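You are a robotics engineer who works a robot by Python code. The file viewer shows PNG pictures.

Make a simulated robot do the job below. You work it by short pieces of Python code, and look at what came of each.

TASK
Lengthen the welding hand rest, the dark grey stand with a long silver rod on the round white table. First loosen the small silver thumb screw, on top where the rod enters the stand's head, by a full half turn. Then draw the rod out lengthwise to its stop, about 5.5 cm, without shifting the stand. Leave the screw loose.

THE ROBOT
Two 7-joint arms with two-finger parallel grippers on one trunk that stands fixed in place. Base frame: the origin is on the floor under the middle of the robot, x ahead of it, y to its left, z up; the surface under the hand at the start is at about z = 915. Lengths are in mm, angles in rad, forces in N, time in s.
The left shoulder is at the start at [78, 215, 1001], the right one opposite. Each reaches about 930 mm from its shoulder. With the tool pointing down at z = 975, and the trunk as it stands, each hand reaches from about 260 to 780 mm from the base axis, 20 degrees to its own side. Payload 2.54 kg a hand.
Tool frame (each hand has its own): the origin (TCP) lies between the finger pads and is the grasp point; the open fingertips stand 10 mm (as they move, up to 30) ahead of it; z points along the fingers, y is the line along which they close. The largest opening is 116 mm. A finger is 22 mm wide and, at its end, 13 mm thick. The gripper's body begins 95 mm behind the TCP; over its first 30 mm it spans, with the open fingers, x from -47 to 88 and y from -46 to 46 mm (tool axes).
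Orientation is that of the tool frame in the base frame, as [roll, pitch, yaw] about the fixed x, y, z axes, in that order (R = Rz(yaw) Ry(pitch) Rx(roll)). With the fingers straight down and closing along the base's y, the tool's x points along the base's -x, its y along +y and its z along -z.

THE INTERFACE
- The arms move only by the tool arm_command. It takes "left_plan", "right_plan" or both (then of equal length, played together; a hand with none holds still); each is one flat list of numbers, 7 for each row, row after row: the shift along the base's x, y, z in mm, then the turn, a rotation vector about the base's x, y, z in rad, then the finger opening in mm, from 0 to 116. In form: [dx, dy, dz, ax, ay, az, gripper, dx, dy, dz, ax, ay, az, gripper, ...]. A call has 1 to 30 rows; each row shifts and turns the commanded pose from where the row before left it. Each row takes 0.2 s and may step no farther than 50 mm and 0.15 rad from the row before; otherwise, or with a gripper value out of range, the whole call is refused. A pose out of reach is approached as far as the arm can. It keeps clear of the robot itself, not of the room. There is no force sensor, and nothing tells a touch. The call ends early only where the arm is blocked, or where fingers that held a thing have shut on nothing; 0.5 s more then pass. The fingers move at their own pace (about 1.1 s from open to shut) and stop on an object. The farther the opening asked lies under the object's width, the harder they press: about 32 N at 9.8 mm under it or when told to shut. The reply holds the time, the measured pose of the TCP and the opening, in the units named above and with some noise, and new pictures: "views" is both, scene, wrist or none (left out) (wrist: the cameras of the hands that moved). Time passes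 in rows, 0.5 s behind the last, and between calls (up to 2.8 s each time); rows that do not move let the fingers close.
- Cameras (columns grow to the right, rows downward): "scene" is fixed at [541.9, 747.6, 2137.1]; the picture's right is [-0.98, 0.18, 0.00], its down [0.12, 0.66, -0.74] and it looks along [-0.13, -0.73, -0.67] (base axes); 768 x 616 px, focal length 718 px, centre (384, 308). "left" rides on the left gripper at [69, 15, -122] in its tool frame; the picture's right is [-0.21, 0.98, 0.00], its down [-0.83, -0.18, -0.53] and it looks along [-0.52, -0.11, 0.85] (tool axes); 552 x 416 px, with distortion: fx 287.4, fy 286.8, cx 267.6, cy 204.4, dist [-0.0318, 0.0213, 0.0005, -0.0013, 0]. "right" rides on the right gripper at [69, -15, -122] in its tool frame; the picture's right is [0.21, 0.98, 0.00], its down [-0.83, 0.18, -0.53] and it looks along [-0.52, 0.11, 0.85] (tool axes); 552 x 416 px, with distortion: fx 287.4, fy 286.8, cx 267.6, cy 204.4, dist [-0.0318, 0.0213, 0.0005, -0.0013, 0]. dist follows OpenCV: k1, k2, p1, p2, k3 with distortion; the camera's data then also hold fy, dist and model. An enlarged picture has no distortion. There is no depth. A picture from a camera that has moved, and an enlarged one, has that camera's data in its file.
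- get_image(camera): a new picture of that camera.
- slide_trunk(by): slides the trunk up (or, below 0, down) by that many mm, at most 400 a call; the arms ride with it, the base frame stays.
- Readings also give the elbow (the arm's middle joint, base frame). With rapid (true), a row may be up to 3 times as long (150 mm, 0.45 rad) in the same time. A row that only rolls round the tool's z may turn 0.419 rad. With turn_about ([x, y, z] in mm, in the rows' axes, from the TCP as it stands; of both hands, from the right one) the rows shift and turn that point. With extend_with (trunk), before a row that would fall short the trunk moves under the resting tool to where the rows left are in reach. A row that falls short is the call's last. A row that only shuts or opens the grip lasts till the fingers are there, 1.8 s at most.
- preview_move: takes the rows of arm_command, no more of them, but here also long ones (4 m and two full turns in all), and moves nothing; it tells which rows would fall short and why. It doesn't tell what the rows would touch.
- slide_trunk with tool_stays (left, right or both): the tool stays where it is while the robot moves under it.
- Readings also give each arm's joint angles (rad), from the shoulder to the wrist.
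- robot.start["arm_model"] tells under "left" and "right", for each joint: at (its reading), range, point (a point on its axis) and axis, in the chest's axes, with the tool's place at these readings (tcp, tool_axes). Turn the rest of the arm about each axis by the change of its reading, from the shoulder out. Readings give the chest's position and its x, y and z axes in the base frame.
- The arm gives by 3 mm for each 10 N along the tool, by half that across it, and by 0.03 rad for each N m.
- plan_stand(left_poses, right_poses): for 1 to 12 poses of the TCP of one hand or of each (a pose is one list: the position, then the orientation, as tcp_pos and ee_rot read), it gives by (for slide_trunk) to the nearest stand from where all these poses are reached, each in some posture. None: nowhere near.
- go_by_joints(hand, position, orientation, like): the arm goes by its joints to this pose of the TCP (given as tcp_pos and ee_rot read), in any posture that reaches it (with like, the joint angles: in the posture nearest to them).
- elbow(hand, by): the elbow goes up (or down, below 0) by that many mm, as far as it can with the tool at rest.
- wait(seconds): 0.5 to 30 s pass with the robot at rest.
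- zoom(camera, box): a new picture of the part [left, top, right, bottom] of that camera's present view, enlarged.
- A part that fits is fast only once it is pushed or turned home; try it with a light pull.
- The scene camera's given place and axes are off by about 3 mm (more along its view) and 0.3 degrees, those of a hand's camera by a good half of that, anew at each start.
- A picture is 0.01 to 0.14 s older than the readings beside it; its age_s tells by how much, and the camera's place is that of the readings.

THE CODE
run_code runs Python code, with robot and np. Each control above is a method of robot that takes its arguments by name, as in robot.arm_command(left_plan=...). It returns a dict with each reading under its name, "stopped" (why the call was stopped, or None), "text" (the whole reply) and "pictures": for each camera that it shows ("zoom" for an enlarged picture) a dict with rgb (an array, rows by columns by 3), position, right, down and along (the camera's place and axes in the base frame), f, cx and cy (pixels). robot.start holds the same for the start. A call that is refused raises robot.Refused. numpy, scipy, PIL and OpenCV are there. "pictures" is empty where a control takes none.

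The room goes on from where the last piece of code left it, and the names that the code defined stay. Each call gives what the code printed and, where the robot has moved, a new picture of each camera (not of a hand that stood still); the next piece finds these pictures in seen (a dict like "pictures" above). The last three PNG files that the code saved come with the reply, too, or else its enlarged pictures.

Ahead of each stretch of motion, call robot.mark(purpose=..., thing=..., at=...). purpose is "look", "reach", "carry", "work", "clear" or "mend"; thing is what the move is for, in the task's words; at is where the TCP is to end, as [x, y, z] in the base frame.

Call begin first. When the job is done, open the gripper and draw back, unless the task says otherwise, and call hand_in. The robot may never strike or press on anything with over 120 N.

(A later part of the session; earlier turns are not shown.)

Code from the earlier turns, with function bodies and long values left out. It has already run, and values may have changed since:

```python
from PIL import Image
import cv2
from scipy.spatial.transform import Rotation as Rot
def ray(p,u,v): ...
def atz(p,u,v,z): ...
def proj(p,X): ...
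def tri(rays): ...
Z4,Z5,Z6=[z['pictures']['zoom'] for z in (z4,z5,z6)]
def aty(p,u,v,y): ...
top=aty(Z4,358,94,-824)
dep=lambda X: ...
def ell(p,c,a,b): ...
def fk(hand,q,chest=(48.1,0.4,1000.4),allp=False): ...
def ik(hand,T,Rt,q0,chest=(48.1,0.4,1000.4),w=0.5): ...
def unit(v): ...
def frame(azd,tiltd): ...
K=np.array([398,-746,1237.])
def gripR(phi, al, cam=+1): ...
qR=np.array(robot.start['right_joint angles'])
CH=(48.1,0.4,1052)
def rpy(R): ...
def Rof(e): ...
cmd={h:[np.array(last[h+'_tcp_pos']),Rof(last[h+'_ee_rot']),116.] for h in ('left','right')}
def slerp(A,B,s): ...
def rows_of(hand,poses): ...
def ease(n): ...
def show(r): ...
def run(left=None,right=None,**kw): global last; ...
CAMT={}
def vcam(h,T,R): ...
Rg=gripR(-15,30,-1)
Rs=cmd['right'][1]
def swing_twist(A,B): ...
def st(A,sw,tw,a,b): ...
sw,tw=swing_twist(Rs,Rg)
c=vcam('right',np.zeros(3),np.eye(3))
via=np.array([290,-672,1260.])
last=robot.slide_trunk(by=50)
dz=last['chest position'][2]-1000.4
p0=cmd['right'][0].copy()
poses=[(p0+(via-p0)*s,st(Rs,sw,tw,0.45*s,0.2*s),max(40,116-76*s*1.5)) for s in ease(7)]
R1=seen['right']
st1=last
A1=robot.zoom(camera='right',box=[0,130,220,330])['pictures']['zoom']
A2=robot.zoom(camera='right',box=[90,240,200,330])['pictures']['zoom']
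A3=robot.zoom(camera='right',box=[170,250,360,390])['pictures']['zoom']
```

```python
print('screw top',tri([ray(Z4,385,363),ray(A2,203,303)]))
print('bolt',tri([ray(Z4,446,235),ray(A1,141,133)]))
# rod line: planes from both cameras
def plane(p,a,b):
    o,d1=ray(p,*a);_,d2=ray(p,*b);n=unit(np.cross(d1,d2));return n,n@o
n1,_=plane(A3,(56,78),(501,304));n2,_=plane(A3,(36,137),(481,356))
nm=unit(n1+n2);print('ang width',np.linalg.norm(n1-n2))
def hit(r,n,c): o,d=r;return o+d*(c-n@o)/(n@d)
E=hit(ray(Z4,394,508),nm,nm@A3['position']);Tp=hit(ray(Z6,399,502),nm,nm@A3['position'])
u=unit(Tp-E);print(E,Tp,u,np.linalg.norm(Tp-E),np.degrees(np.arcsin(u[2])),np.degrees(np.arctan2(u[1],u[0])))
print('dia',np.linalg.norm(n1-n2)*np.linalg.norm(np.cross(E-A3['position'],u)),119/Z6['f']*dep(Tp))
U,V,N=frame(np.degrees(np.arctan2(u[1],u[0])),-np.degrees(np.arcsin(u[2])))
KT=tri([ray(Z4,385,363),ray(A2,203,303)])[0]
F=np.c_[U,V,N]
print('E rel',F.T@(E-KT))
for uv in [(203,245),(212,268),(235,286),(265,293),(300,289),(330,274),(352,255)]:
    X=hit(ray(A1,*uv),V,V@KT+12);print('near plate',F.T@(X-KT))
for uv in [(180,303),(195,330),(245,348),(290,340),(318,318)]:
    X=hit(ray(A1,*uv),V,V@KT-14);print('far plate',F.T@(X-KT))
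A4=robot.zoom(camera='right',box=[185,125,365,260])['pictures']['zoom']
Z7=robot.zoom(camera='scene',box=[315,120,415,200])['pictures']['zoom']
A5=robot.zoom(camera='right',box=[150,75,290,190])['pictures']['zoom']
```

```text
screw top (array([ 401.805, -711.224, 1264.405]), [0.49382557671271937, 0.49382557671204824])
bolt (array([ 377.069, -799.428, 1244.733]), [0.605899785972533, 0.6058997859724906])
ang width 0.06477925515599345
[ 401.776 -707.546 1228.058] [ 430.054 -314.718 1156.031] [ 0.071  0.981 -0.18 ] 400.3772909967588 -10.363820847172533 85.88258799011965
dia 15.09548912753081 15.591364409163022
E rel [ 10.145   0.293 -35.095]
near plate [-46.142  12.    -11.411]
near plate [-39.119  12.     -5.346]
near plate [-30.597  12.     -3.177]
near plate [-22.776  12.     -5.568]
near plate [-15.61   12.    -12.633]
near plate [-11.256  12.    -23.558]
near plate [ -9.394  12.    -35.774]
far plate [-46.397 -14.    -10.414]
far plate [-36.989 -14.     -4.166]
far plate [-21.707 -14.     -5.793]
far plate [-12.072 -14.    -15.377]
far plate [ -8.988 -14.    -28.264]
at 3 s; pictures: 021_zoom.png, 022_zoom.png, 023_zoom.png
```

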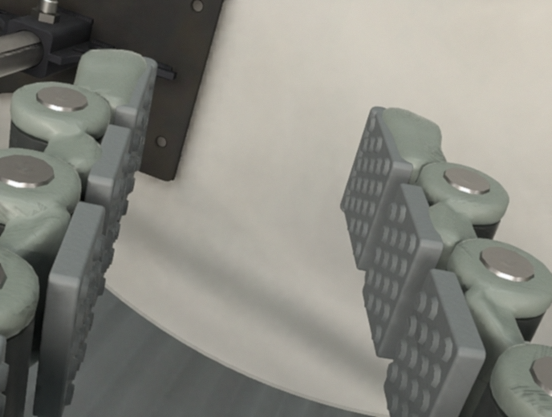

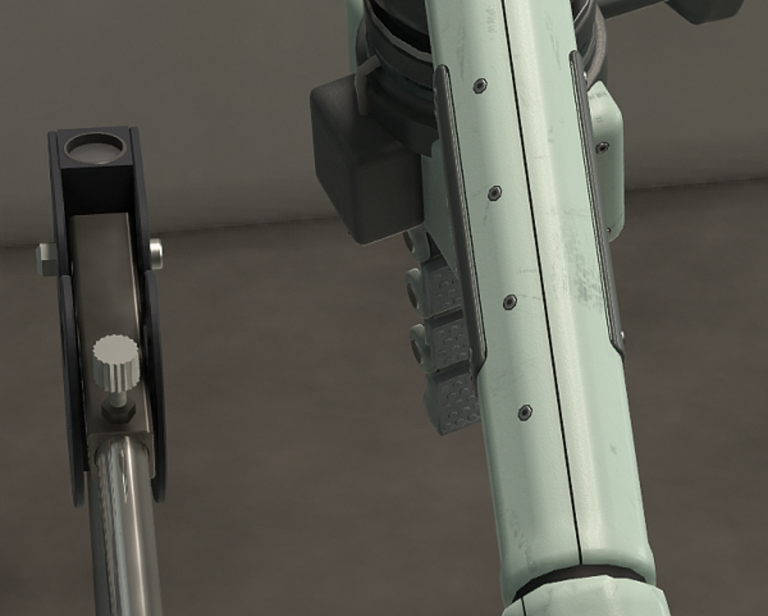

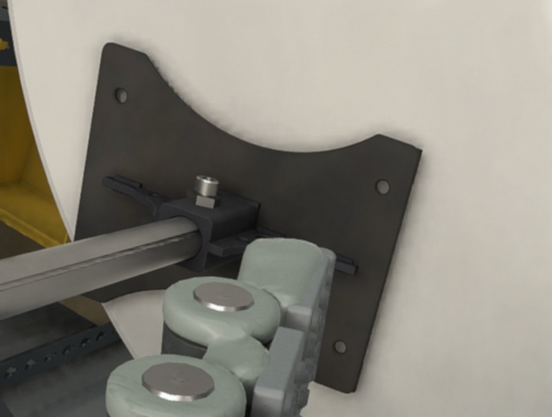

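```python
def pose(r,h='right'): return np.array(r[h+'_tcp_pos']),Rof(r[h+'_ee_rot'])
def tray(p,u,v,r,h='right'):
    T,R=pose(r,h);o,d=ray(p,u,v);return R.T@(o-T),R.T@d
ex,ey,ez=np.eye(3)
for n,uv in dict(tipnear=(373,108),tipfar=(341,207),basenear=(393,163),basefar=(358,268)).items():
    print(n,hit(tray(A4,*uv,st1),ey,20.5),hit(tray(A4,*uv,st1),ex,11 if 'near' in n else -11))
print('left tip',hit(tray(A4,157,60,st1),ex,11),'left outer',hit(tray(A4,80,52,st1),ex,11),'right outer',hit(tray(A4,438,125,st1),ex,11))
for uv in [(62,98),(20,171),(467,180),(508,264)]: print('pin',hit(tray(A4,*uv,st1),ex,13))
print('scene tip',hit(tray(Z7,441,435,st1),ey,-20.5),hit(tray(Z7,438,381,st1),ey,-20.5))
# knob profile in the rod's plane
for n,uv in dict(topfront=(385,382),botfront=(387,420),topback=(385,344),nut=(388,440),tubefront=(390,477)).items():
    o,d=ray(Z4,*uv)
    uu=dict(topfront=6.8,botfront=6.8,topback=-6.8,nut=0,tubefront=10)[n]
    print(n,F.T@(hit((o,d),U,U@KT+uu)-KT))
print('knob dia',62/Z4['f']*dep(KT))
for a,b in [((598,431),(382,187)),((310,501),(340,347)),((436,150),(121,95))]:
    print('hole',tri([ray(Z5,*a),ray(A5,*b)]))
```

```text
tipnear [ 8.579 20.5   29.928] [11.    19.04  23.727]
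tipfar [-13.324  20.5    30.324] [-11.     19.478  25.971]
basenear [ 9.9   20.5    4.943] [11.    19.822  2.538]
basefar [-10.439  20.5     4.28 ] [-11.     20.756   5.183]
left tip [ 11.    -19.952  24.85 ] left outer [ 11.    -32.739  21.134] right outer [11.    30.903 22.177]
pin [ 13.    -31.539  -2.698]
pin [ 13.    -32.347 -25.885]
pin [13.    30.307 -2.516]
pin [ 13.     31.007 -25.55 ]
scene tip [-12.82  -20.5    31.293] [-12.738 -20.5     6.556]
topfront [ 6.8   -0.173 -0.216]
botfront [  6.8    -0.169 -11.497]
topback [-6.8    0.645 -0.919]
nut [  0.      0.007 -23.547]
tubefront [ 10.     -0.248 -25.763]
knob dia 14.039010494390993
hole (array([ 341.742, -769.802,  916.471]), [0.48164966248012336, 0.4816496624801255])
hole (array([ 420.402, -754.286,  916.641]), [0.4655005507337095, 0.4655005507337646])
hole (array([ 366.963, -901.955,  916.11 ]), [0.5451591915176183, 0.5451591915174702])
at 3 s; pictures: none, as the robot has not moved
```

```python
from scipy.spatial import cKDTree
prof=np.array([[-52,-25],[-50,-17],[-46.2,-10.4],[-39,-4.8],[-30.6,-3],[-22.5,-5.3],[-15.6,-11.5],[-12,-16],[-9.5,-26],[-8.8,-36]])
pp=np.vstack([np.linspace(prof[i],prof[i+1],12) for i in range(len(prof)-1)])
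obst=np.array([[a,v,b-d] for a,b in pp for v in(-14.5,-12.5,-10.5,10.5,12.5,14.5) for d in (0,3,6)]+[[a,v,-25.5] for a in range(-40,120,3) for v in range(-10,11,4)])
def clear(phi,al,x0,z0,w):
    R=F.T@gripR(phi,al,-1)
    Q=(obst-[0,0,-5.6])@R+[x0,0,z0]
    best=99
    for s in(1,-1):
        for lo,hi in (([-11,w/2,5],[11,w/2+13,30]),([-14,w/2,-60],[14,w/2+23,10])):
            q=Q*[1,s,1];d=np.maximum(np.maximum(np.array(lo)-q,q-np.array(hi)),0)
            best=min(best,np.linalg.norm(d,axis=1).min())
    return best
def contact(al,x0,z0):
    a=np.radians(al);t=np.linspace(-5.6,5.6,57);x=x0+t*np.sin(a);z=z0-t*np.cos(a)
    return 0.2*((abs(x)<10.5)&(z<29)).sum()
for al in (25,35,45):
  for x0,z0 in ((0,24),(0,26),(-3,25),(3,25),(0,22)):
    print(al,x0,z0,'contact',round(contact(al,x0,z0),1),[round(float(clear(p,al,x0,z0,13)),1) for p in(0,20,40,50,60,70,80,90)],[round(float(clear(p,al,x0,z0,24)),1) for p in(0,20,40,50,60,70,80,90)])
KC=KT-5.6*N;CH=tuple(last['chest position'])
for al in (25,30,35,45):
    q=np.array(last['right_joint angles'])
    for phi in (-20,-30,-40,-50,0,40,60,70,80,90):
        Rt=gripR(phi,al,-1);q,e=ik('right',KC-24*Rt[:,2],Rt,q,CH)
        P=fk('right',q,CH,True)[2]
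        print(al,phi,round(e,1),q.round(2),P[3].round(),round(np.linalg.norm(P[5]-P[1])))
```

```text
25 0 24 contact 11.2 [5.9, 2.0, 0.4, 0.0, 0.0, 0.0, 0.0, 0.0] [5.9, 1.8, 0.0, 0.0, 0.0, 0.0, 0.0, 0.0]
25 0 26 contact 9.0 [7.8, 3.8, 2.0, 1.3, 0.3, 0.0, 0.0, 0.0] [7.8, 3.7, 0.0, 0.0, 0.0, 0.0, 0.0, 0.0]
25 -3 25 contact 10.2 [6.0, 2.2, 1.2, 0.5, 0.0, 0.0, 0.2, 1.3] [6.0, 1.8, 0.0, 0.0, 0.0, 0.0, 0.0, 0.0]
25 3 25 contact 10.2 [7.8, 3.7, 1.2, 0.5, 0.0, 0.0, 0.0, 0.0] [7.8, 3.7, 0.0, 0.0, 0.0, 0.0, 0.0, 0.0]
25 0 22 contact 11.4 [4.0, 0.4, 0.0, 0.0, 0.0, 0.0, 0.0, 0.0] [4.0, 0.0, 0.0, 0.0, 0.0, 0.0, 0.0, 0.0]
35 0 24 contact 11.4 [7.5, 3.6, 1.0, 0.0, 0.0, 0.0, 0.0, 0.0] [7.5, 3.4, 0.0, 0.0, 0.0, 0.0, 0.0, 0.0]
35 0 26 contact 9.4 [9.5, 5.5, 2.8, 1.2, 0.0, 0.0, 0.0, 0.0] [9.5, 5.3, 0.5, 0.0, 0.0, 0.0, 0.0, 0.0]
35 -3 25 contact 10.6 [8.2, 4.4, 1.9, 0.4, 0.0, 0.0, 0.2, 1.8] [8.2, 4.0, 0.0, 0.0, 0.0, 0.0, 0.0, 0.1]
35 3 25 contact 10.6 [7.8, 4.8, 1.9, 0.4, 0.0, 0.0, 0.0, 0.0] [8.0, 4.8, 0.0, 0.0, 0.0, 0.0, 0.0, 0.0]
35 0 22 contact 11.4 [5.5, 1.8, 0.0, 0.0, 0.0, 0.0, 0.0, 0.0] [5.5, 1.4, 0.0, 0.0, 0.0, 0.0, 0.0, 0.0]
45 0 24 contact 11.4 [8.0, 5.0, 0.8, 0.0, 0.0, 0.0, 0.0, 0.0] [8.3, 5.0, 0.0, 0.0, 0.0, 0.0, 0.0, 0.0]
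45 0 26 contact 10.0 [9.3, 7.0, 2.6, 0.4, 0.0, 0.0, 0.0, 0.0] [9.5, 7.0, 1.5, 0.0, 0.0, 0.0, 0.0, 0.0]
45 -3 25 contact 11.4 [10.2, 6.0, 1.7, 0.0, 0.0, 0.0, 0.1, 0.9] [10.2, 6.0, 0.5, 0.0, 0.0, 0.0, 0.0, 0.0]
45 3 25 contact 11.4 [6.6, 6.0, 1.7, 0.0, 0.0, 0.0, 0.0, 0.0] [6.9, 6.0, 0.5, 0.0, 0.0, 0.0, 0.0, 0.0]
45 0 22 contact 11.4 [6.5, 3.0, 0.0, 0.0, 0.0, 0.0, 0.0, 0.0] [6.8, 3.0, 0.0, 0.0, 0.0, 0.0, 0.0, 0.0]
25 -20 0.0 [2.28 0.26 1.21 0.66 0.8  1.68 0.69] [ 325. -324. 1274.] 665
25 -30 0.0 [2.3  0.36 1.19 0.47 0.79 1.8  0.92] [ 313. -354. 1270.] 681
25 -40 4.5 [2.36 0.52 1.18 0.12 0.78 1.97 1.22] [ 281. -405. 1264.] 691
25 -50 18.1 [2.35 0.52 1.22 0.12 0.73 2.01 1.37] [ 282. -406. 1261.] 691
25 0 0.0 [2.38 0.14 1.39 0.89 0.71 1.47 0.32] [ 314. -284. 1301.] 640
25 40 0.0 [ 2.59  0.13  1.57  1.03  0.72  1.35 -0.42] [ 260. -279. 1343.] 620
25 60 0.0 [ 2.69  0.2   1.65  0.97  0.7   1.4  -0.74] [ 228. -305. 1354.] 630
25 70 0.0 [ 2.73  0.26  1.69  0.9   0.68  1.46 -0.89] [ 214. -324. 1354.] 639
25 80 0.0 [ 2.76  0.33  1.73  0.81  0.67  1.53 -1.02] [ 203. -347. 1350.] 650
25 90 0.0 [ 2.77  0.41  1.77  0.68  0.65  1.63 -1.15] [ 196. -373. 1340.] 664
30 -20 0.0 [2.23 0.19 1.21 0.79 0.77 1.58 0.66] [ 342. -300. 1265.] 653
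30 -30 0.0 [2.24 0.28 1.18 0.6  0.76 1.71 0.88] [ 334. -330. 1261.] 671
30 -40 0.0 [2.3  0.46 1.16 0.21 0.75 1.92 1.18] [ 300. -388. 1260.] 690
30 -50 15.5 [2.31 0.51 1.2  0.12 0.69 2.   1.36] [ 291. -402. 1256.] 691
30 0 0.0 [2.35 0.07 1.39 1.02 0.69 1.35 0.3 ] [ 323. -258. 1297.] 622
30 40 0.0 [ 2.62  0.06  1.6   1.17  0.72  1.2  -0.46] [ 253. -255. 1352.] 598
30 60 0.0 [ 2.74  0.15  1.7   1.1   0.7   1.27 -0.79] [ 214. -287. 1365.] 609
30 70 0.0 [ 2.79  0.21  1.74  1.03  0.68  1.34 -0.93] [ 198. -308. 1366.] 621
30 80 0.0 [ 2.82  0.29  1.78  0.93  0.66  1.42 -1.07] [ 186. -334. 1362.] 635
30 90 0.0 [ 2.84  0.38  1.81  0.8   0.64  1.53 -1.18] [ 178. -362. 1352.] 651
35 -20 0.0 [2.18 0.13 1.2  0.89 0.75 1.49 0.65] [ 356. -279. 1254.] 640
35 -30 0.0 [2.18 0.22 1.16 0.7  0.73 1.63 0.86] [ 350. -310. 1250.] 662
35 -40 0.0 [2.22 0.37 1.14 0.4  0.71 1.82 1.11] [ 328. -357. 1250.] 684
35 -50 12.7 [2.28 0.5  1.17 0.12 0.66 1.99 1.36] [ 300. -399. 1250.] 691
35 0 0.0 [ 2.31 -0.    1.38  1.13  0.7   1.23  0.28] [ 333. -234. 1290.] 604
35 40 0.0 [ 2.64  0.    1.63  1.29  0.75  1.07 -0.51] [ 247. -235. 1357.] 575
35 60 0.0 [ 2.79  0.11  1.73  1.22  0.73  1.15 -0.85] [ 200. -271. 1374.] 589
35 70 0.0 [ 2.84  0.18  1.77  1.14  0.7   1.22 -0.99] [ 182. -296. 1375.] 602
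35 80 0.0 [ 2.88  0.26  1.81  1.04  0.68  1.32 -1.11] [ 168. -324. 1371.] 619
35 90 0.0 [ 2.9   0.36  1.84  0.9   0.65  1.45 -1.23] [ 160. -355. 1361.] 638
45 -20 0.0 [2.08 0.03 1.17 1.06 0.71 1.31 0.64] [ 380. -245. 1226.] 615
45 -30 0.0 [2.07 0.13 1.13 0.87 0.68 1.48 0.85] [ 377. -278. 1221.] 643
45 -40 0.0 [2.09 0.26 1.1  0.6  0.65 1.69 1.06] [ 362. -323. 1224.] 671
45 -50 6.7 [2.2  0.49 1.1  0.12 0.62 1.97 1.34] [ 316. -394. 1235.] 691
45 0 0.0 [ 2.23 -0.11  1.36  1.33  0.73  1.01  0.25] [ 352. -195. 1268.] 568
45 40 0.0 [ 2.71 -0.09  1.7   1.51  0.84  0.8  -0.65] [ 228. -203. 1367.] 530
45 60 0.0 [ 2.9   0.05  1.8   1.42  0.81  0.91 -0.99] [ 166. -251. 1388.] 549
45 70 0.0 [ 2.96  0.13  1.83  1.34  0.77  1.01 -1.12] [ 144. -280. 1388.] 566
45 80 0.0 [ 2.97  0.22  1.81  1.22  0.8   1.17 -1.26] [ 141. -310. 1382.] 588
45 90 0.0 [ 2.97  0.32  1.81  1.08  0.81  1.33 -1.37] [ 139. -343. 1371.] 613
at 3 s; pictures: none, as the robot has not moved
```

```python
AL,X0,Z0=30,-5.8,27.6
print([round(float(clear(p,AL,X0,Z0,13)),1) for p in range(-20,101,10)],[round(float(clear(p,AL,X0,Z0,21)),1) for p in range(-20,101,10)])
def gpose(phi,back=0,lift=0):
    R=gripR(phi,AL,-1);return KC-R@[X0,0,Z0+back]+lift*N,R
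knob=np.array([[7*np.cos(a),7*np.sin(a),h] for a in np.arange(0,6.28,0.3) for h in(0,-5,-11)])
def clearW(T,R,w,pts=None):
    pts=np.vstack([obst,knob]) if pts is None else pts
    Q=(pts@F.T+KT-T)@R;best=999
    for s in(1,-1):
        for lo,hi in (([-11,w/2,5],[11,w/2+13,30]),([-14,w/2,-60],[14,w/2+23,10])):
            q=Q*[1,s,1];d=np.maximum(np.maximum(np.array(lo)-q,q-np.array(hi)),0)
            best=min(best,np.linalg.norm(d,axis=1).min())
    return round(float(best),1)
Tg,Rg=gpose(-15,back=30)
p0,Ra,_=cmd['right'];ctrl=(p0+Tg)/2+[-15,0,25]
poses=[((1-s)**2*p0+2*s*(1-s)*ctrl+s*s*Tg,slerp(Ra,Rg,s),24.) for s in ease(10)]
cl=[clearW(p,R,30) for p,R,g in poses];print(cl,Tg)
c=vcam('right',Tg,Rg);print(proj(c,KT))
pv=robot.preview_move(right_plan=rows_of('right',poses));print(pv['text'])
if min(cl)>12 and 'every row' in pv['text']:
    robot.mark(purpose='reach',thing='small silver thumb screw',at=[float(x) for x in gpose(-15)[0]])
    run(right=poses)
```

```text
[5.7, 7.2, 9.0, 7.2, 5.7, 4.5, 3.8, 2.8, 1.2, 0.6, 2.5, 3.9, 3.4] [5.4, 7.2, 9.0, 7.2, 5.4, 3.5, 2.0, 0.7, 0.0, 0.0, 0.5, 2.3, 0.7]
[71.5, 62.1, 52.3, 40.8, 32.2, 19.9, 14.8, 16.3, 19.4, 22.6] [ 410.175 -680.666 1306.687]
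[265.807 156.744]
every row is in reach
time 5.5
stopped None
right [412.3, -678.6, 1306.2] [-3.083, -0.702, -1.941] w 23.7 q [2.276, 0.164, 1.192, 0.756, 0.773, 1.611, 0.59] elb [334.6, -289.8, 1277.1]
   err [ 2.125  2.066 -0.487] [-0.004  0.003 -0.003]
left [356.6, 214.0, 1178.2] [-3.141, -0.001, 3.141] w 116.1 q [-0.122, 2.389, 0.86, 1.812, -0.585, 1.822, -2.332] elb [124.8, 442.6, 1313.7]
   err [ 0.5 -0.8 -0.6] [0. 0. 0.]
chest [48.1, 0.5, 1050.4]
at 6 s; pictures: scene, right
```

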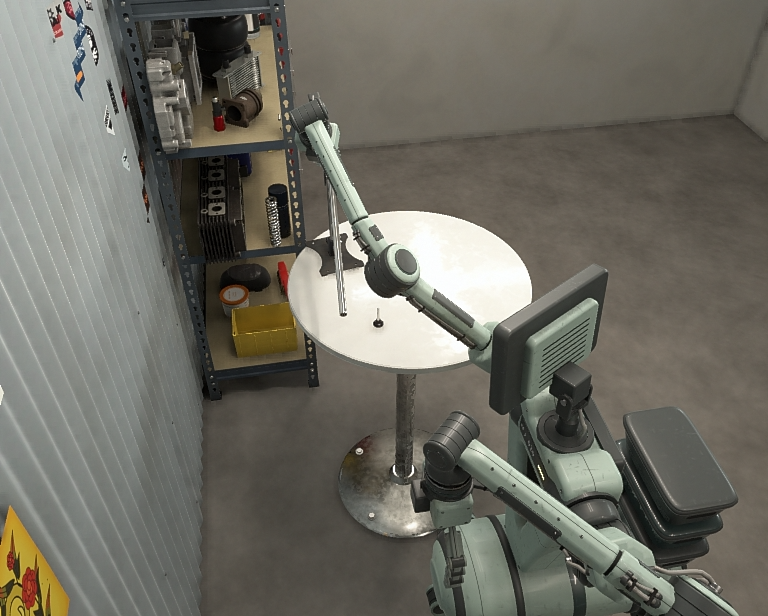

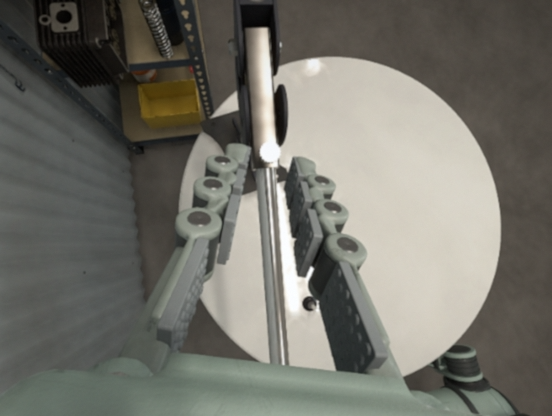

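```python
R2=seen['right'];st2=last
zz=robot.zoom(camera='right',box=[220,120,320,195]);B1=zz['pictures']['zoom'];print(zz['text'])
B2=robot.zoom(camera='right',box=[170,0,370,180])['pictures']['zoom']
Z8=robot.zoom(camera='scene',box=[295,135,365,195])['pictures']['zoom']
print(proj(B1,KT),B1['position'],R2['position'])
```

```text
5.50 times; it has an f, cx and cy of its own
[268.948 190.102] [ 428.9 -657.7 1444.3] [ 428.9 -657.7 1444.3]
at 6 s; pictures: 027_zoom.png, 028_zoom.png, 029_zoom.png
```

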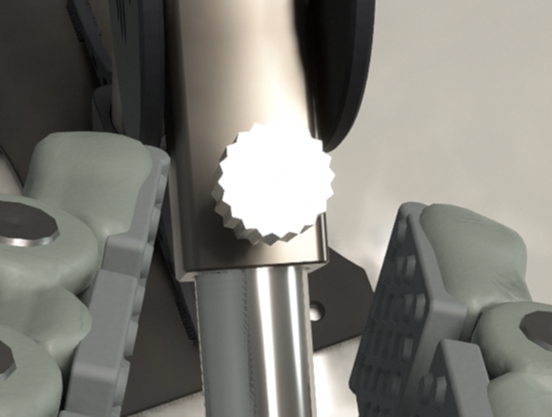

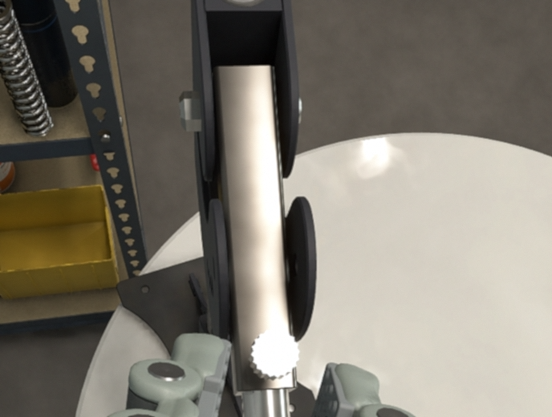

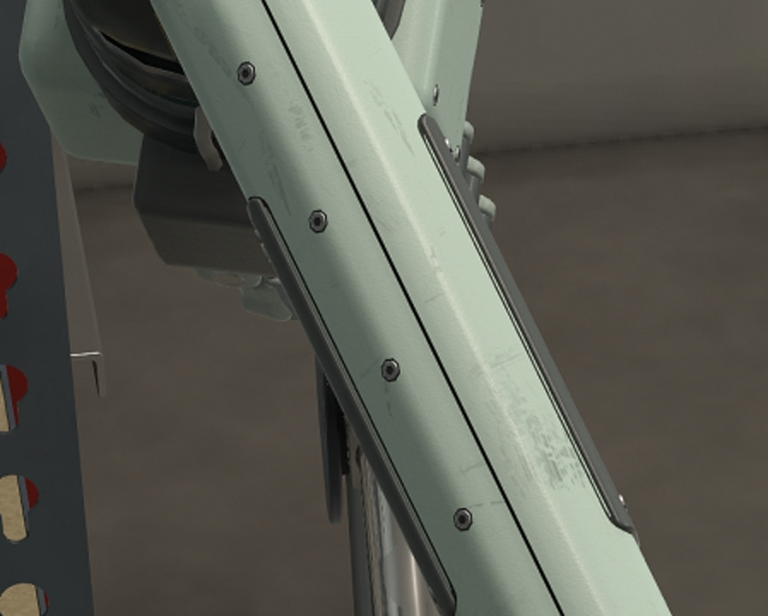

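```python
def campose(p,h='right'):
    A=np.c_[p['right'],p['down'],p['along']];B=np.c_[CAMT[h]['right'],CAMT[h]['down'],CAMT[h]['along']]
    R=Rot.from_matrix(A@B.T).as_matrix();return p['position']-R@CAMT[h]['position'],R
print(CAMT['right'],campose(R2)[0],campose(R1)[0],st1['right_tcp_pos'])
print('hand only',tri([ray(B1,278.5,179),ray(A2,203,303)]))
print('B+scene',tri([ray(B1,278.5,179),ray(Z4,385,363)]))
print('bolt',tri([ray(B2,301,106),ray(A1,141,133)]),tri([ray(B2,301,106),ray(Z4,446,235)]))
print('h3',tri([ray(B1,317,311),ray(A5,382,187)]),tri([ray(B1,317,311),ray(Z5,598,431)]))
for n,uv in dict(tipnear=(402,204),tipfar=(348,384),basenear=(428,298)).items():
    print(n,hit(tray(B1,*uv,st2),ey,12.4),hit(tray(B1,*uv,st2),ex,11 if 'near' in n else -11))
print(hit(tray(B1,167,152,st2),ex,11))
def overlay(p,pts,name,sc=2):
    im=cv2.resize(np.ascontiguousarray(p['rgb']),None,fx=sc,fy=sc,interpolation=cv2.INTER_CUBIC)
    for X in pts:
        u,v=(proj(p,X)+0.5)*sc-0.5;cv2.circle(im,(int(round(u)),int(round(v))),2,(255,0,0),-1)
    Image.fromarray(im).save(name)
K2=tri([ray(B1,278.5,179),ray(A2,203,303)])[0]
circ=lambda C,r:[C+r*(np.cos(a)*U+np.sin(a)*V) for a in np.linspace(0,2*np.pi,48)]
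pts=circ(K2,7)+circ(K2-11.3*N,7)+[K2]
overlay(A2,pts,'o1.png');overlay(B1,pts,'o2.png')
```

```text
{'position': array([  68.709,  -14.792, -120.548]), 'right': array([ 0.215,  0.977, -0.001]), 'down': array([-0.825,  0.181, -0.535]), 'along': array([-0.522,  0.116,  0.845])} [ 412.628 -678.814 1307.33 ] [ 290.81  -670.861 1259.027] [289.6, -670.7, 1258.4]
hand only (array([ 400.721, -711.515, 1265.865]), [0.43586976037097935, 0.4358697603709897])
B+scene (array([ 400.832, -712.805, 1263.031]), [0.5947491187928463, 0.594749118792928])
bolt (array([ 375.749, -799.038, 1247.171]), [0.8594688435211927, 0.8594688435211911]) (array([ 375.344, -803.272, 1242.271]), [1.1518143550009423, 1.1518143550007933])
h3 (array([ 340.968, -768.82 ,  922.07 ]), [0.08175166446060676, 0.08175166446032912]) (array([ 340.601, -770.166,  916.024]), [0.6472788840210538, 0.6472788840210559])
tipnear [10.666 12.4   29.015] [11.    12.245 28.166]
tipfar [-11.635  12.4    30.376] [-11.     12.186  29.192]
basenear [12.397 12.4    4.096] [11.    13.069  7.15 ]
[ 11.    -11.997  28.947]
at 6 s; pictures: o1.png, o2.png
```

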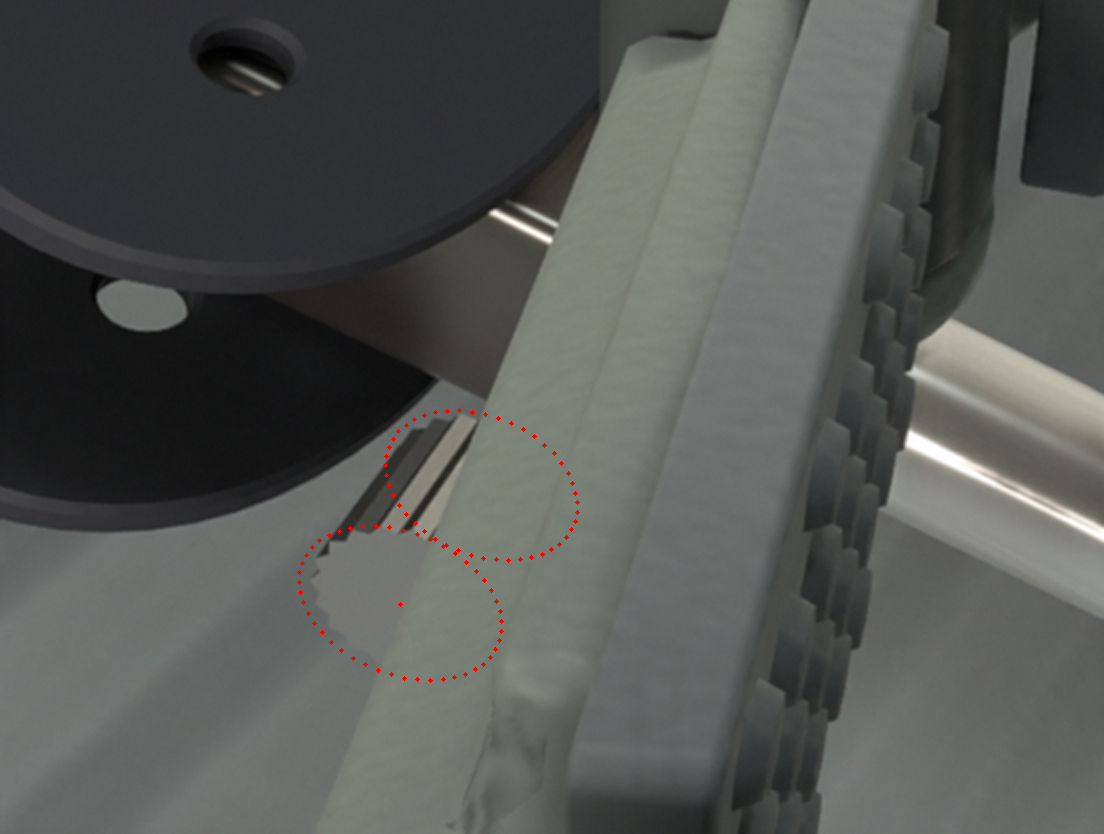

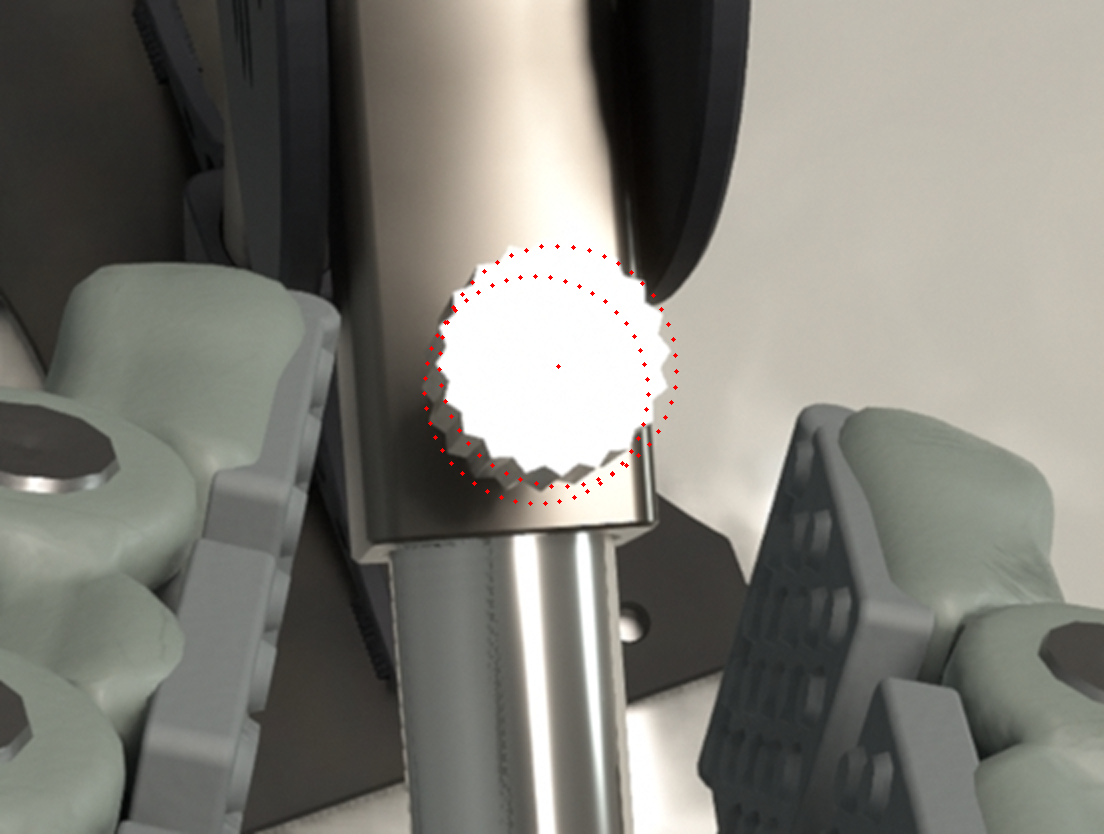

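```python
KT=np.array([400.8,-711.7,1265.5]);KC=KT-5.6*N;Z0=27.2
Tm,Rm=campose(R2)
off=Tm-cmd['right'][0];print('offset',off)
cmd['right'][0]=cmd['right'][0]+off   # re-base the tracked pose on the measured one
Tg,Rg=gpose(-15)
p0=cmd['right'][0].copy()
poses=[(p0+(Tg-p0)*s,Rg,24.) for s in (0.3,0.65,0.9,1)]
run(right=poses)
B3=robot.zoom(camera='right',box=[220,135,320,210])['pictures']['zoom']
print(campose(B3)[0]-Tg,proj(B3,KT))
```

```text
offset [2.454 1.852 0.643]
time 6.7
stopped None
right [402.2, -700.9, 1285.6] [-3.08, -0.699, -1.942] w 23.7 q [2.264, 0.169, 1.234, 0.831, 0.757, 1.529, 0.565] elb [338.5, -294.2, 1273.8]
   err [-1.669 -0.911  1.075] [-0.002 -0.    -0.002]
left [356.7, 214.3, 1178.2] [-3.141, -0.001, 3.141] w 116.1 q [-0.122, 2.389, 0.862, 1.812, -0.585, 1.822, -2.332] elb [124.8, 442.6, 1313.7]
   err [ 0.6 -0.5 -0.6] [0. 0. 0.]
chest [48.2, 0.7, 1050.2]
[-0.501 -0.152  1.5  ] [245.706 246.874]
at 7 s; pictures: scene, right, 031_zoom.png
```

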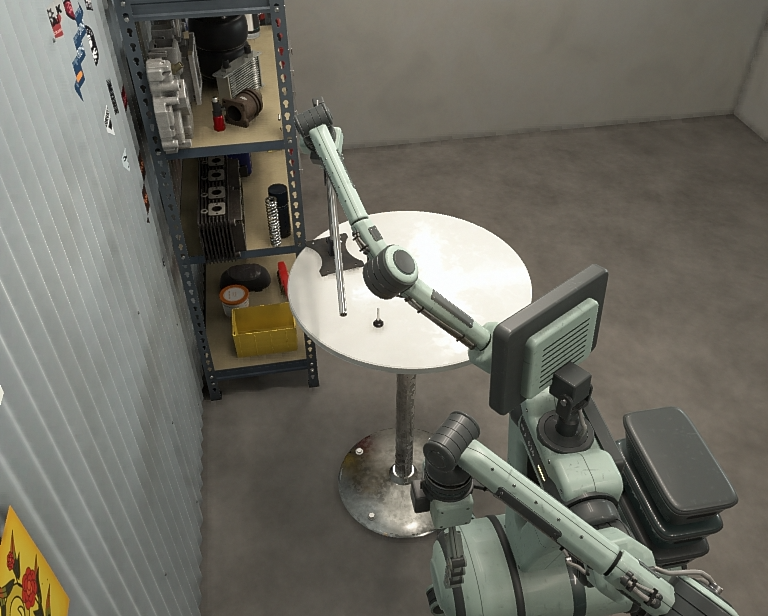

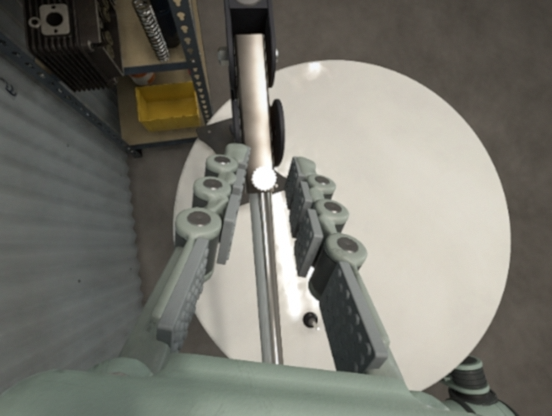

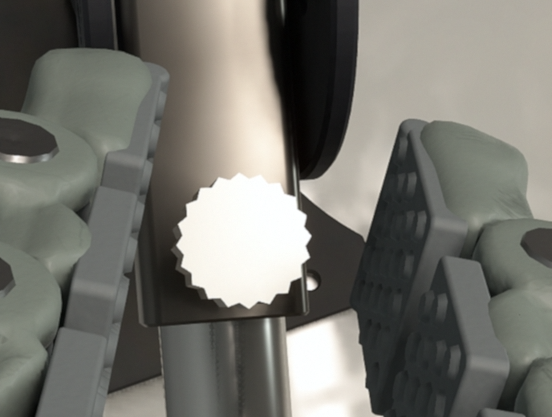

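```python
from scipy.ndimage import map_coordinates
def knobfit(p,c0,r0=66,thr=225):
    g=p['rgb'].astype(float).min(axis=2);c=np.array(c0,float)
    ang=np.radians(np.arange(0,360,1.));rr=np.arange(r0-22,r0+18,0.25)
    for it in range(4):
        I=map_coordinates(g,[c[1]+np.outer(np.sin(ang),rr),c[0]+np.outer(np.cos(ang),rr)],order=1)
        ref=np.median(I[:,:16]);m=np.abs(I-I[:,:16].mean(axis=1,keepdims=True))>max(14,0.1*ref)
        r=rr[m.argmax(axis=1)];ok=m.any(axis=1)
        A=np.c_[np.ones(360),np.cos(ang),np.sin(ang),np.cos(20*ang),np.sin(20*ang)]
        for k in range(3):
            co=np.linalg.lstsq(A[ok],r[ok],rcond=None)[0];ok=m.any(axis=1)&(abs(A@co-r)<max(2,5-2*k))
        c+=co[1:3]
    return c,co[0],np.hypot(*co[3:]),np.degrees(np.arctan2(co[4],co[3]))/20%18,ok.sum()
f3=knobfit(B3,(244,241));f1=knobfit(B1,(278,179),57);print(f3,f1)
d=lambda p:(KT-p['position'])@p['along']
print('mean r mm',f3[1]*d(B3)/B3['f'],f1[1]*d(B1)/B1['f'])
print(tri([ray(B3,*f3[0]),ray(B1,*f1[0]),ray(A2,204,303)]))
Kn=hit(ray(B3,*f3[0]),N,N@KT);Tm,Rm=campose(B3)
print(Kn,'knob centre in tool',Rm.T@(Kn-5.6*N-Tm))
for i in range(3):
    p=robot.get_image(camera='right')['pictures']['right'];print(campose(p)[0])
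```

```text
(array([243.515, 239.865]), np.float64(64.2590277777778), np.float64(2.3871643875387387), np.float64(13.90210988444474), np.int64(360)) (array([276.406, 177.942]), np.float64(55.97947931885289), np.float64(2.067489877393834), np.float64(14.337850777161044), np.int64(312))
mean r mm 6.556111432596905 6.584680239036594
(array([ 400.943, -711.877, 1265.659]), [0.5232272032497306, 0.3077118951055223, 0.8273135317278226])
[ 400.91  -712.418 1265.63 ] knob centre in tool [-6.543 -0.656 28.471]
[ 403.368 -700.14  1286.025]
[ 403.368 -700.14  1286.025]
[ 403.368 -700.14  1286.025]
at 7 s; pictures: none, as the robot has not moved
```

```python
KT=np.array([400.9,-712.3,1265.6]);KC=KT-5.6*N
cmd['right'][0]=Tm.copy()
Tg,Rg=gpose(-15)
run(right=[(Tg,Rg,24.),(Tg,Rg,0.)])
def look():
    B=robot.zoom(camera='right',box=[220,135,320,210])['pictures']['zoom']
    f=knobfit(B,(250,240));Tm,Rm=campose(B);Kn=hit(ray(B,*f[0]),N,N@KT)
    print('fit',f);print('pose err UVN',F.T@(Tm-cmd['right'][0]),'rot',Rot.from_matrix(Rm@cmd['right'][1].T).as_rotvec(),'knob shift',F.T@(Kn-KT))
    return B
B4=look()
Zb=robot.zoom(camera='scene',box=[300,222,370,282])['pictures']['zoom']
```

```text
time 7.7
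stopped None
right [404.9, -700.9, 1283.7] [-3.078, -0.702, -1.944] w 13.4 q [2.26, 0.168, 1.236, 0.836, 0.759, 1.524, 0.567] elb [338.0, -291.4, 1273.7]
   err [ 0.931 -0.311 -0.925] [-0.005 -0.    -0.003]
left [356.7, 214.4, 1178.1] [-3.141, -0.001, 3.141] w 116.1 q [-0.122, 2.389, 0.862, 1.812, -0.585, 1.822, -2.332] elb [124.8, 442.6, 1313.7]
   err [ 0.6 -0.4 -0.7] [0. 0. 0.]
chest [48.2, 0.8, 1050.2]
fit (array([253.316, 234.5  ]), np.float64(59.366469083499624), np.float64(0.5192477334539047), np.float64(1.0989679348201287), np.int64(105))
pose err UVN [-0.575 -0.742 -0.391] rot [-0.006 -0.003  0.   ] knob shift [-1.299 -0.599  0.   ]
at 8 s; pictures: scene, right, 037_zoom.png, 038_zoom.png
```

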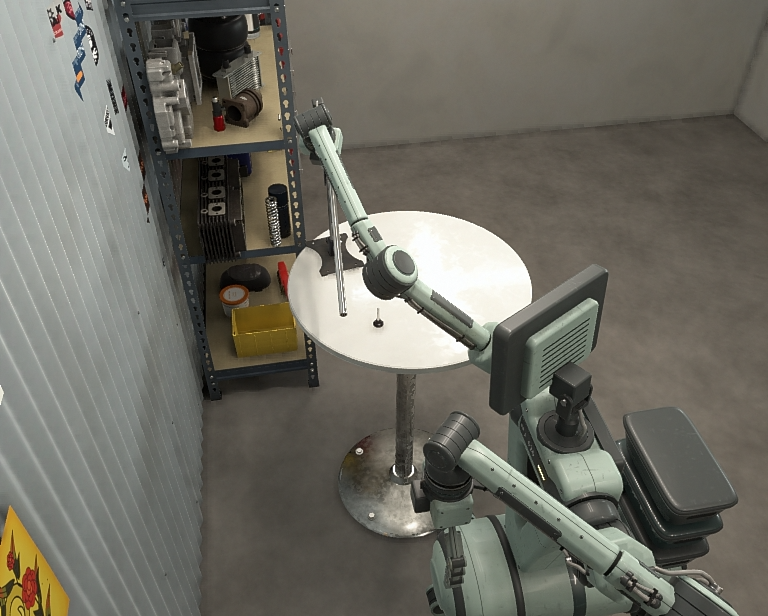

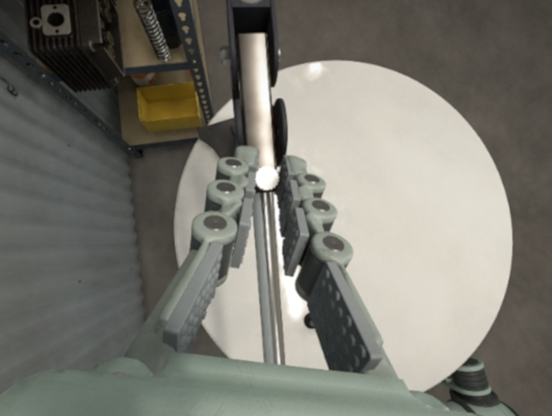

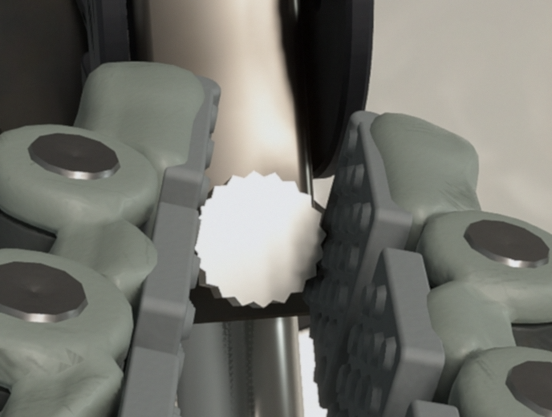

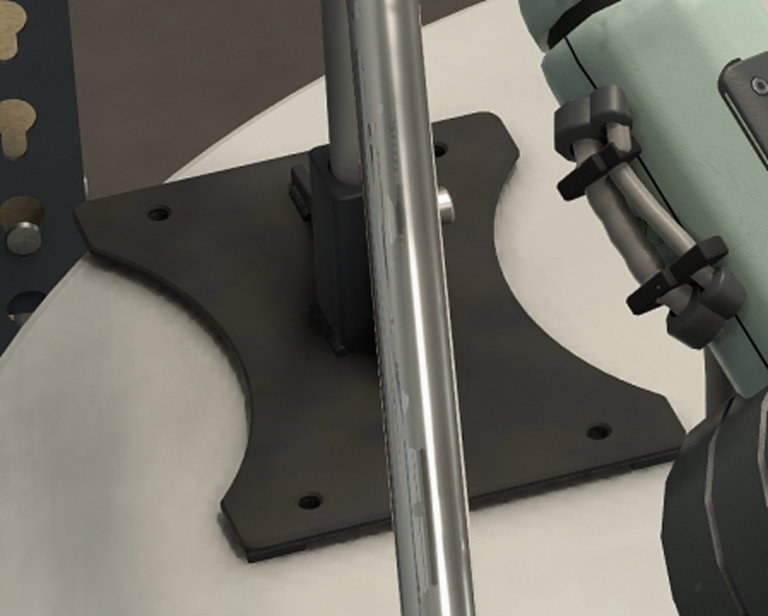

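```python
def arc(a,b,ss,g,lift=lambda s:0): return [(*gpose(a+(b-a)*s,lift=lift(s)),g) for s in ss]
print(robot.preview_move(right_plan=rows_of('right',arc(-15,92,ease(16),0.)))['text'])
robot.mark(purpose='work',thing='small silver thumb screw',at=[float(x) for x in gpose(90)[0]])
run(right=arc(-15,12,ease(5),0.))
B5=look()
def shift(ref,new,c,h=22,s=40):
    a=cv2.cvtColor(np.ascontiguousarray(ref['rgb']),cv2.COLOR_RGB2GRAY);b=cv2.cvtColor(np.ascontiguousarray(new['rgb']),cv2.COLOR_RGB2GRAY)
    u,v=c;m=cv2.matchTemplate(b[v-h-s:v+h+s,u-h-s:u+h+s],a[v-h:v+h,u-h:u+h],cv2.TM_CCOEFF_NORMED)
    _,mx,_,l=cv2.minMaxLoc(m);return (l[0]-s,l[1]-s,round(mx,2))
def base():
    Zb=robot.zoom(camera='scene',box=[300,222,370,282])['pictures']['zoom']
    print('base px (0.27mm)',[shift(Z5,Zb,c) for c in((159,213),(310,501),(598,431),(500,125))]);return Zb
Zb=base()
Zt=robot.zoom(camera='scene',box=[320,282,365,322])['pictures']['zoom'];print('tip',shift(Z6,Zt,(399,502),65,40))
```

```text
every row is in reach
time 9.1
stopped None
right [399.4, -701.0, 1283.7] [3.094, -0.703, -1.407] w 13.4 q [2.368, 0.065, 1.349, 1.073, 0.822, 1.321, 0.019] elb [314.1, -258.5, 1303.8]
   err [-0.583 -0.802 -0.906] [-0.003 -0.001 -0.001]
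left [356.7, 214.3, 1178.1] [-3.141, -0.001, 3.141] w 116.1 q [-0.124, 2.391, 0.862, 1.812, -0.585, 1.822, -2.332] elb [124.8, 442.6, 1313.7]
   err [ 0.6 -0.5 -0.7] [0. 0. 0.]
chest [48.2, 0.8, 1050.2]
fit (array([257.563, 247.489]), np.float64(64.6803052500451), np.float64(2.4256087236649515), np.float64(3.903265086584254), np.int64(254))
pose err UVN [ 0.776 -0.376 -0.002] rot [-0.001 -0.004 -0.   ] knob shift [1.138 0.396 0.   ]
base px (0.27mm) [(-1, 1, 0.97), (1, 1, 0.99), (1, 0, 0.99), (-1, 0, 1.0)]
tip (15, 7, 0.99)
at 9 s; pictures: scene, right, 042_zoom.png, 043_zoom.png, 044_zoom.png
```

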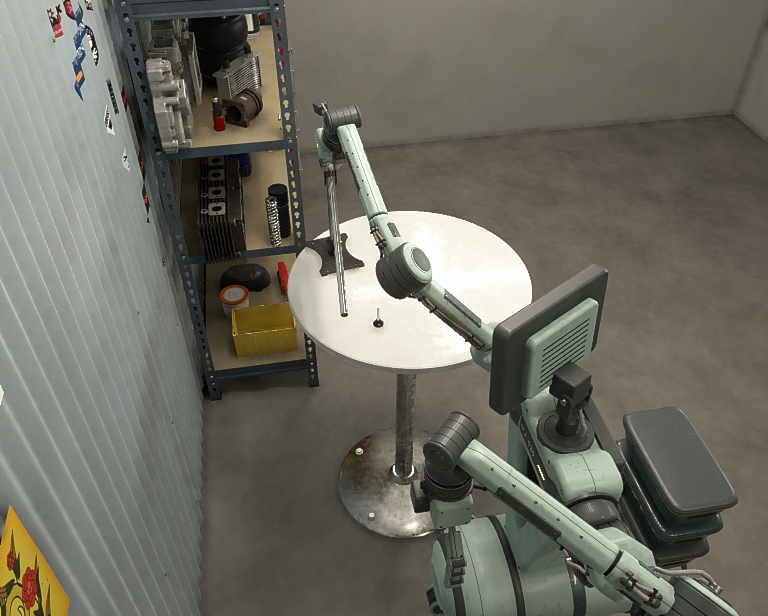

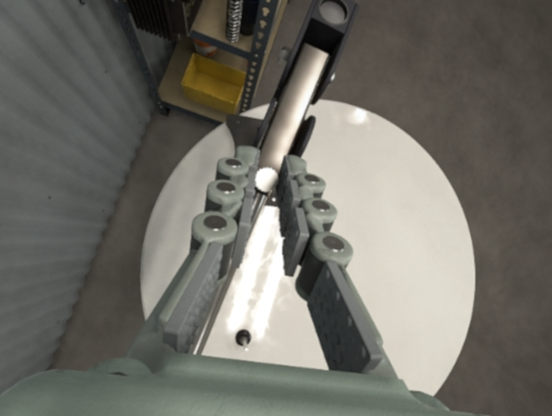

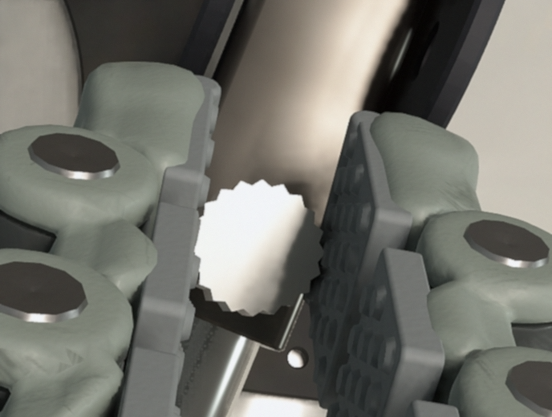

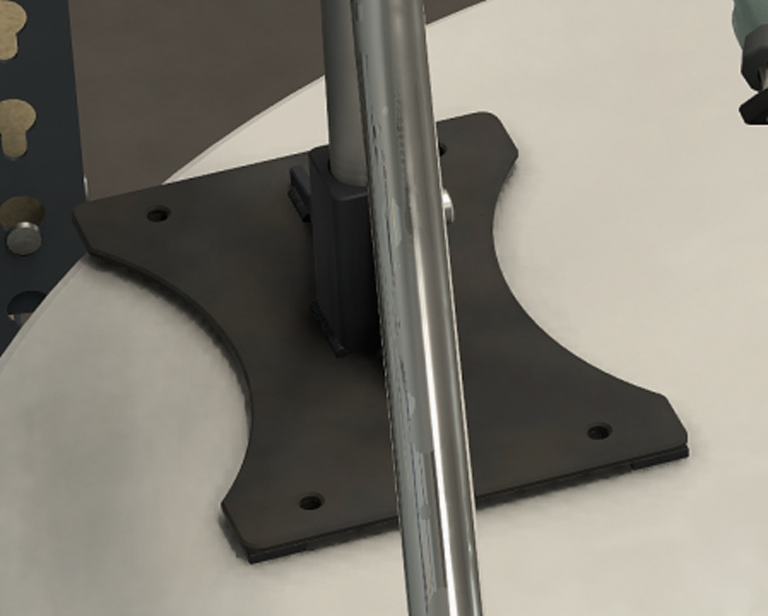

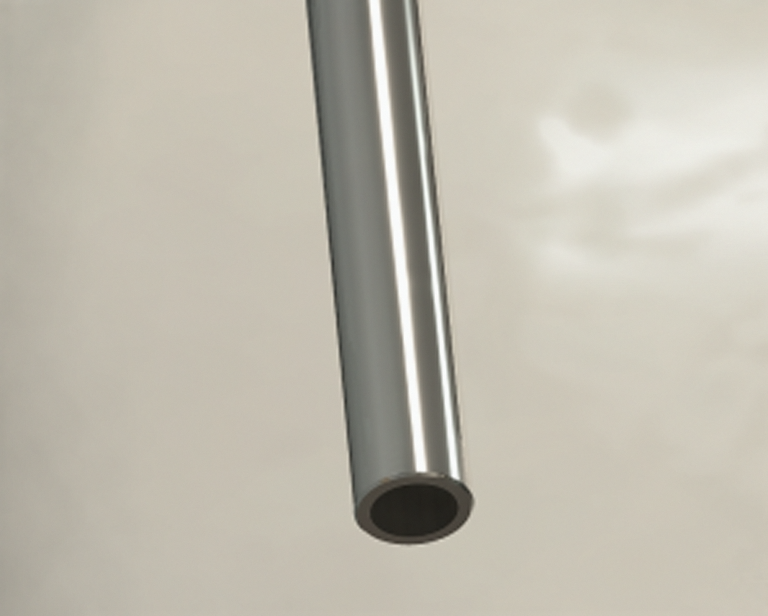

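```python
from scipy.ndimage import gaussian_filter
from scipy.optimize import minimize
def starfit(p,c0,arcs=((45,150),(235,330)),name=None):
    g=gaussian_filter(p['rgb'].astype(float).mean(axis=2),0.8)
    ang=np.concatenate([np.arange(a,b,0.5) for a,b in arcs])
    def pts(x,dr=0):
        t=np.abs(((ang-x[2])%18)/9-1);r=x[3]+6.4*(t-0.5)+dr
        return x[0]+r*np.cos(np.radians(ang)),x[1]+r*np.sin(np.radians(ang))
    def sc(x):
        a=pts(x,-1.3);b=pts(x,1.3)
        return -np.sqrt(np.abs(map_coordinates(g,[a[1],a[0]],order=1)-map_coordinates(g,[b[1],b[0]],order=1))).mean()
    c=sorted([(sc(x),x) for x in[(c0[0]+a,c0[1]+b,ph,64.6) for a in range(-10,11,2) for b in range(-14,15,2) for ph in range(0,18,3)]])[:5]
    r=min([minimize(sc,x,method='Nelder-Mead',options=dict(initial_simplex=np.vstack([x,x+np.eye(4)]))) for _,x in c],key=lambda r:r.fun)
    return np.r_[r.x[:2],r.x[2]%18,r.x[3],-r.fun]
print(starfit(B3,(244,240)),starfit(B4,(260,238)),starfit(B5,(258,247)))
def crop(p,c,h=85,s=4): return cv2.resize(np.ascontiguousarray(p['rgb'][c[1]-h:c[1]+h,c[0]-h:c[0]+h]),None,fx=s,fy=s,interpolation=cv2.INTER_CUBIC)
a=np.hstack([crop(B4,(260,238)),crop(B5,(258,247))])
g=a.astype(float).mean(axis=2);hp=np.clip(128+25*(gaussian_filter(g,4)-gaussian_filter(g,14)),0,255).astype('uint8')
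Image.fromarray(np.vstack([a,np.dstack([hp]*3)])).save('o1.png')
Z9=robot.zoom(camera='scene',box=[305,130,355,190])['pictures']['zoom']
Image.fromarray(np.hstack([crop(Z4,(388,400),100,3),crop(Z9,(388,400),100,3)])).save('o2.png')
```

```text
[243.813 240.356  13.819  65.064   8.96 ] [258.177 238.861  13.754  65.407   8.471] [256.996 247.527   4.053  65.751   8.848]
at 9 s; pictures: o1.png, o2.png
```

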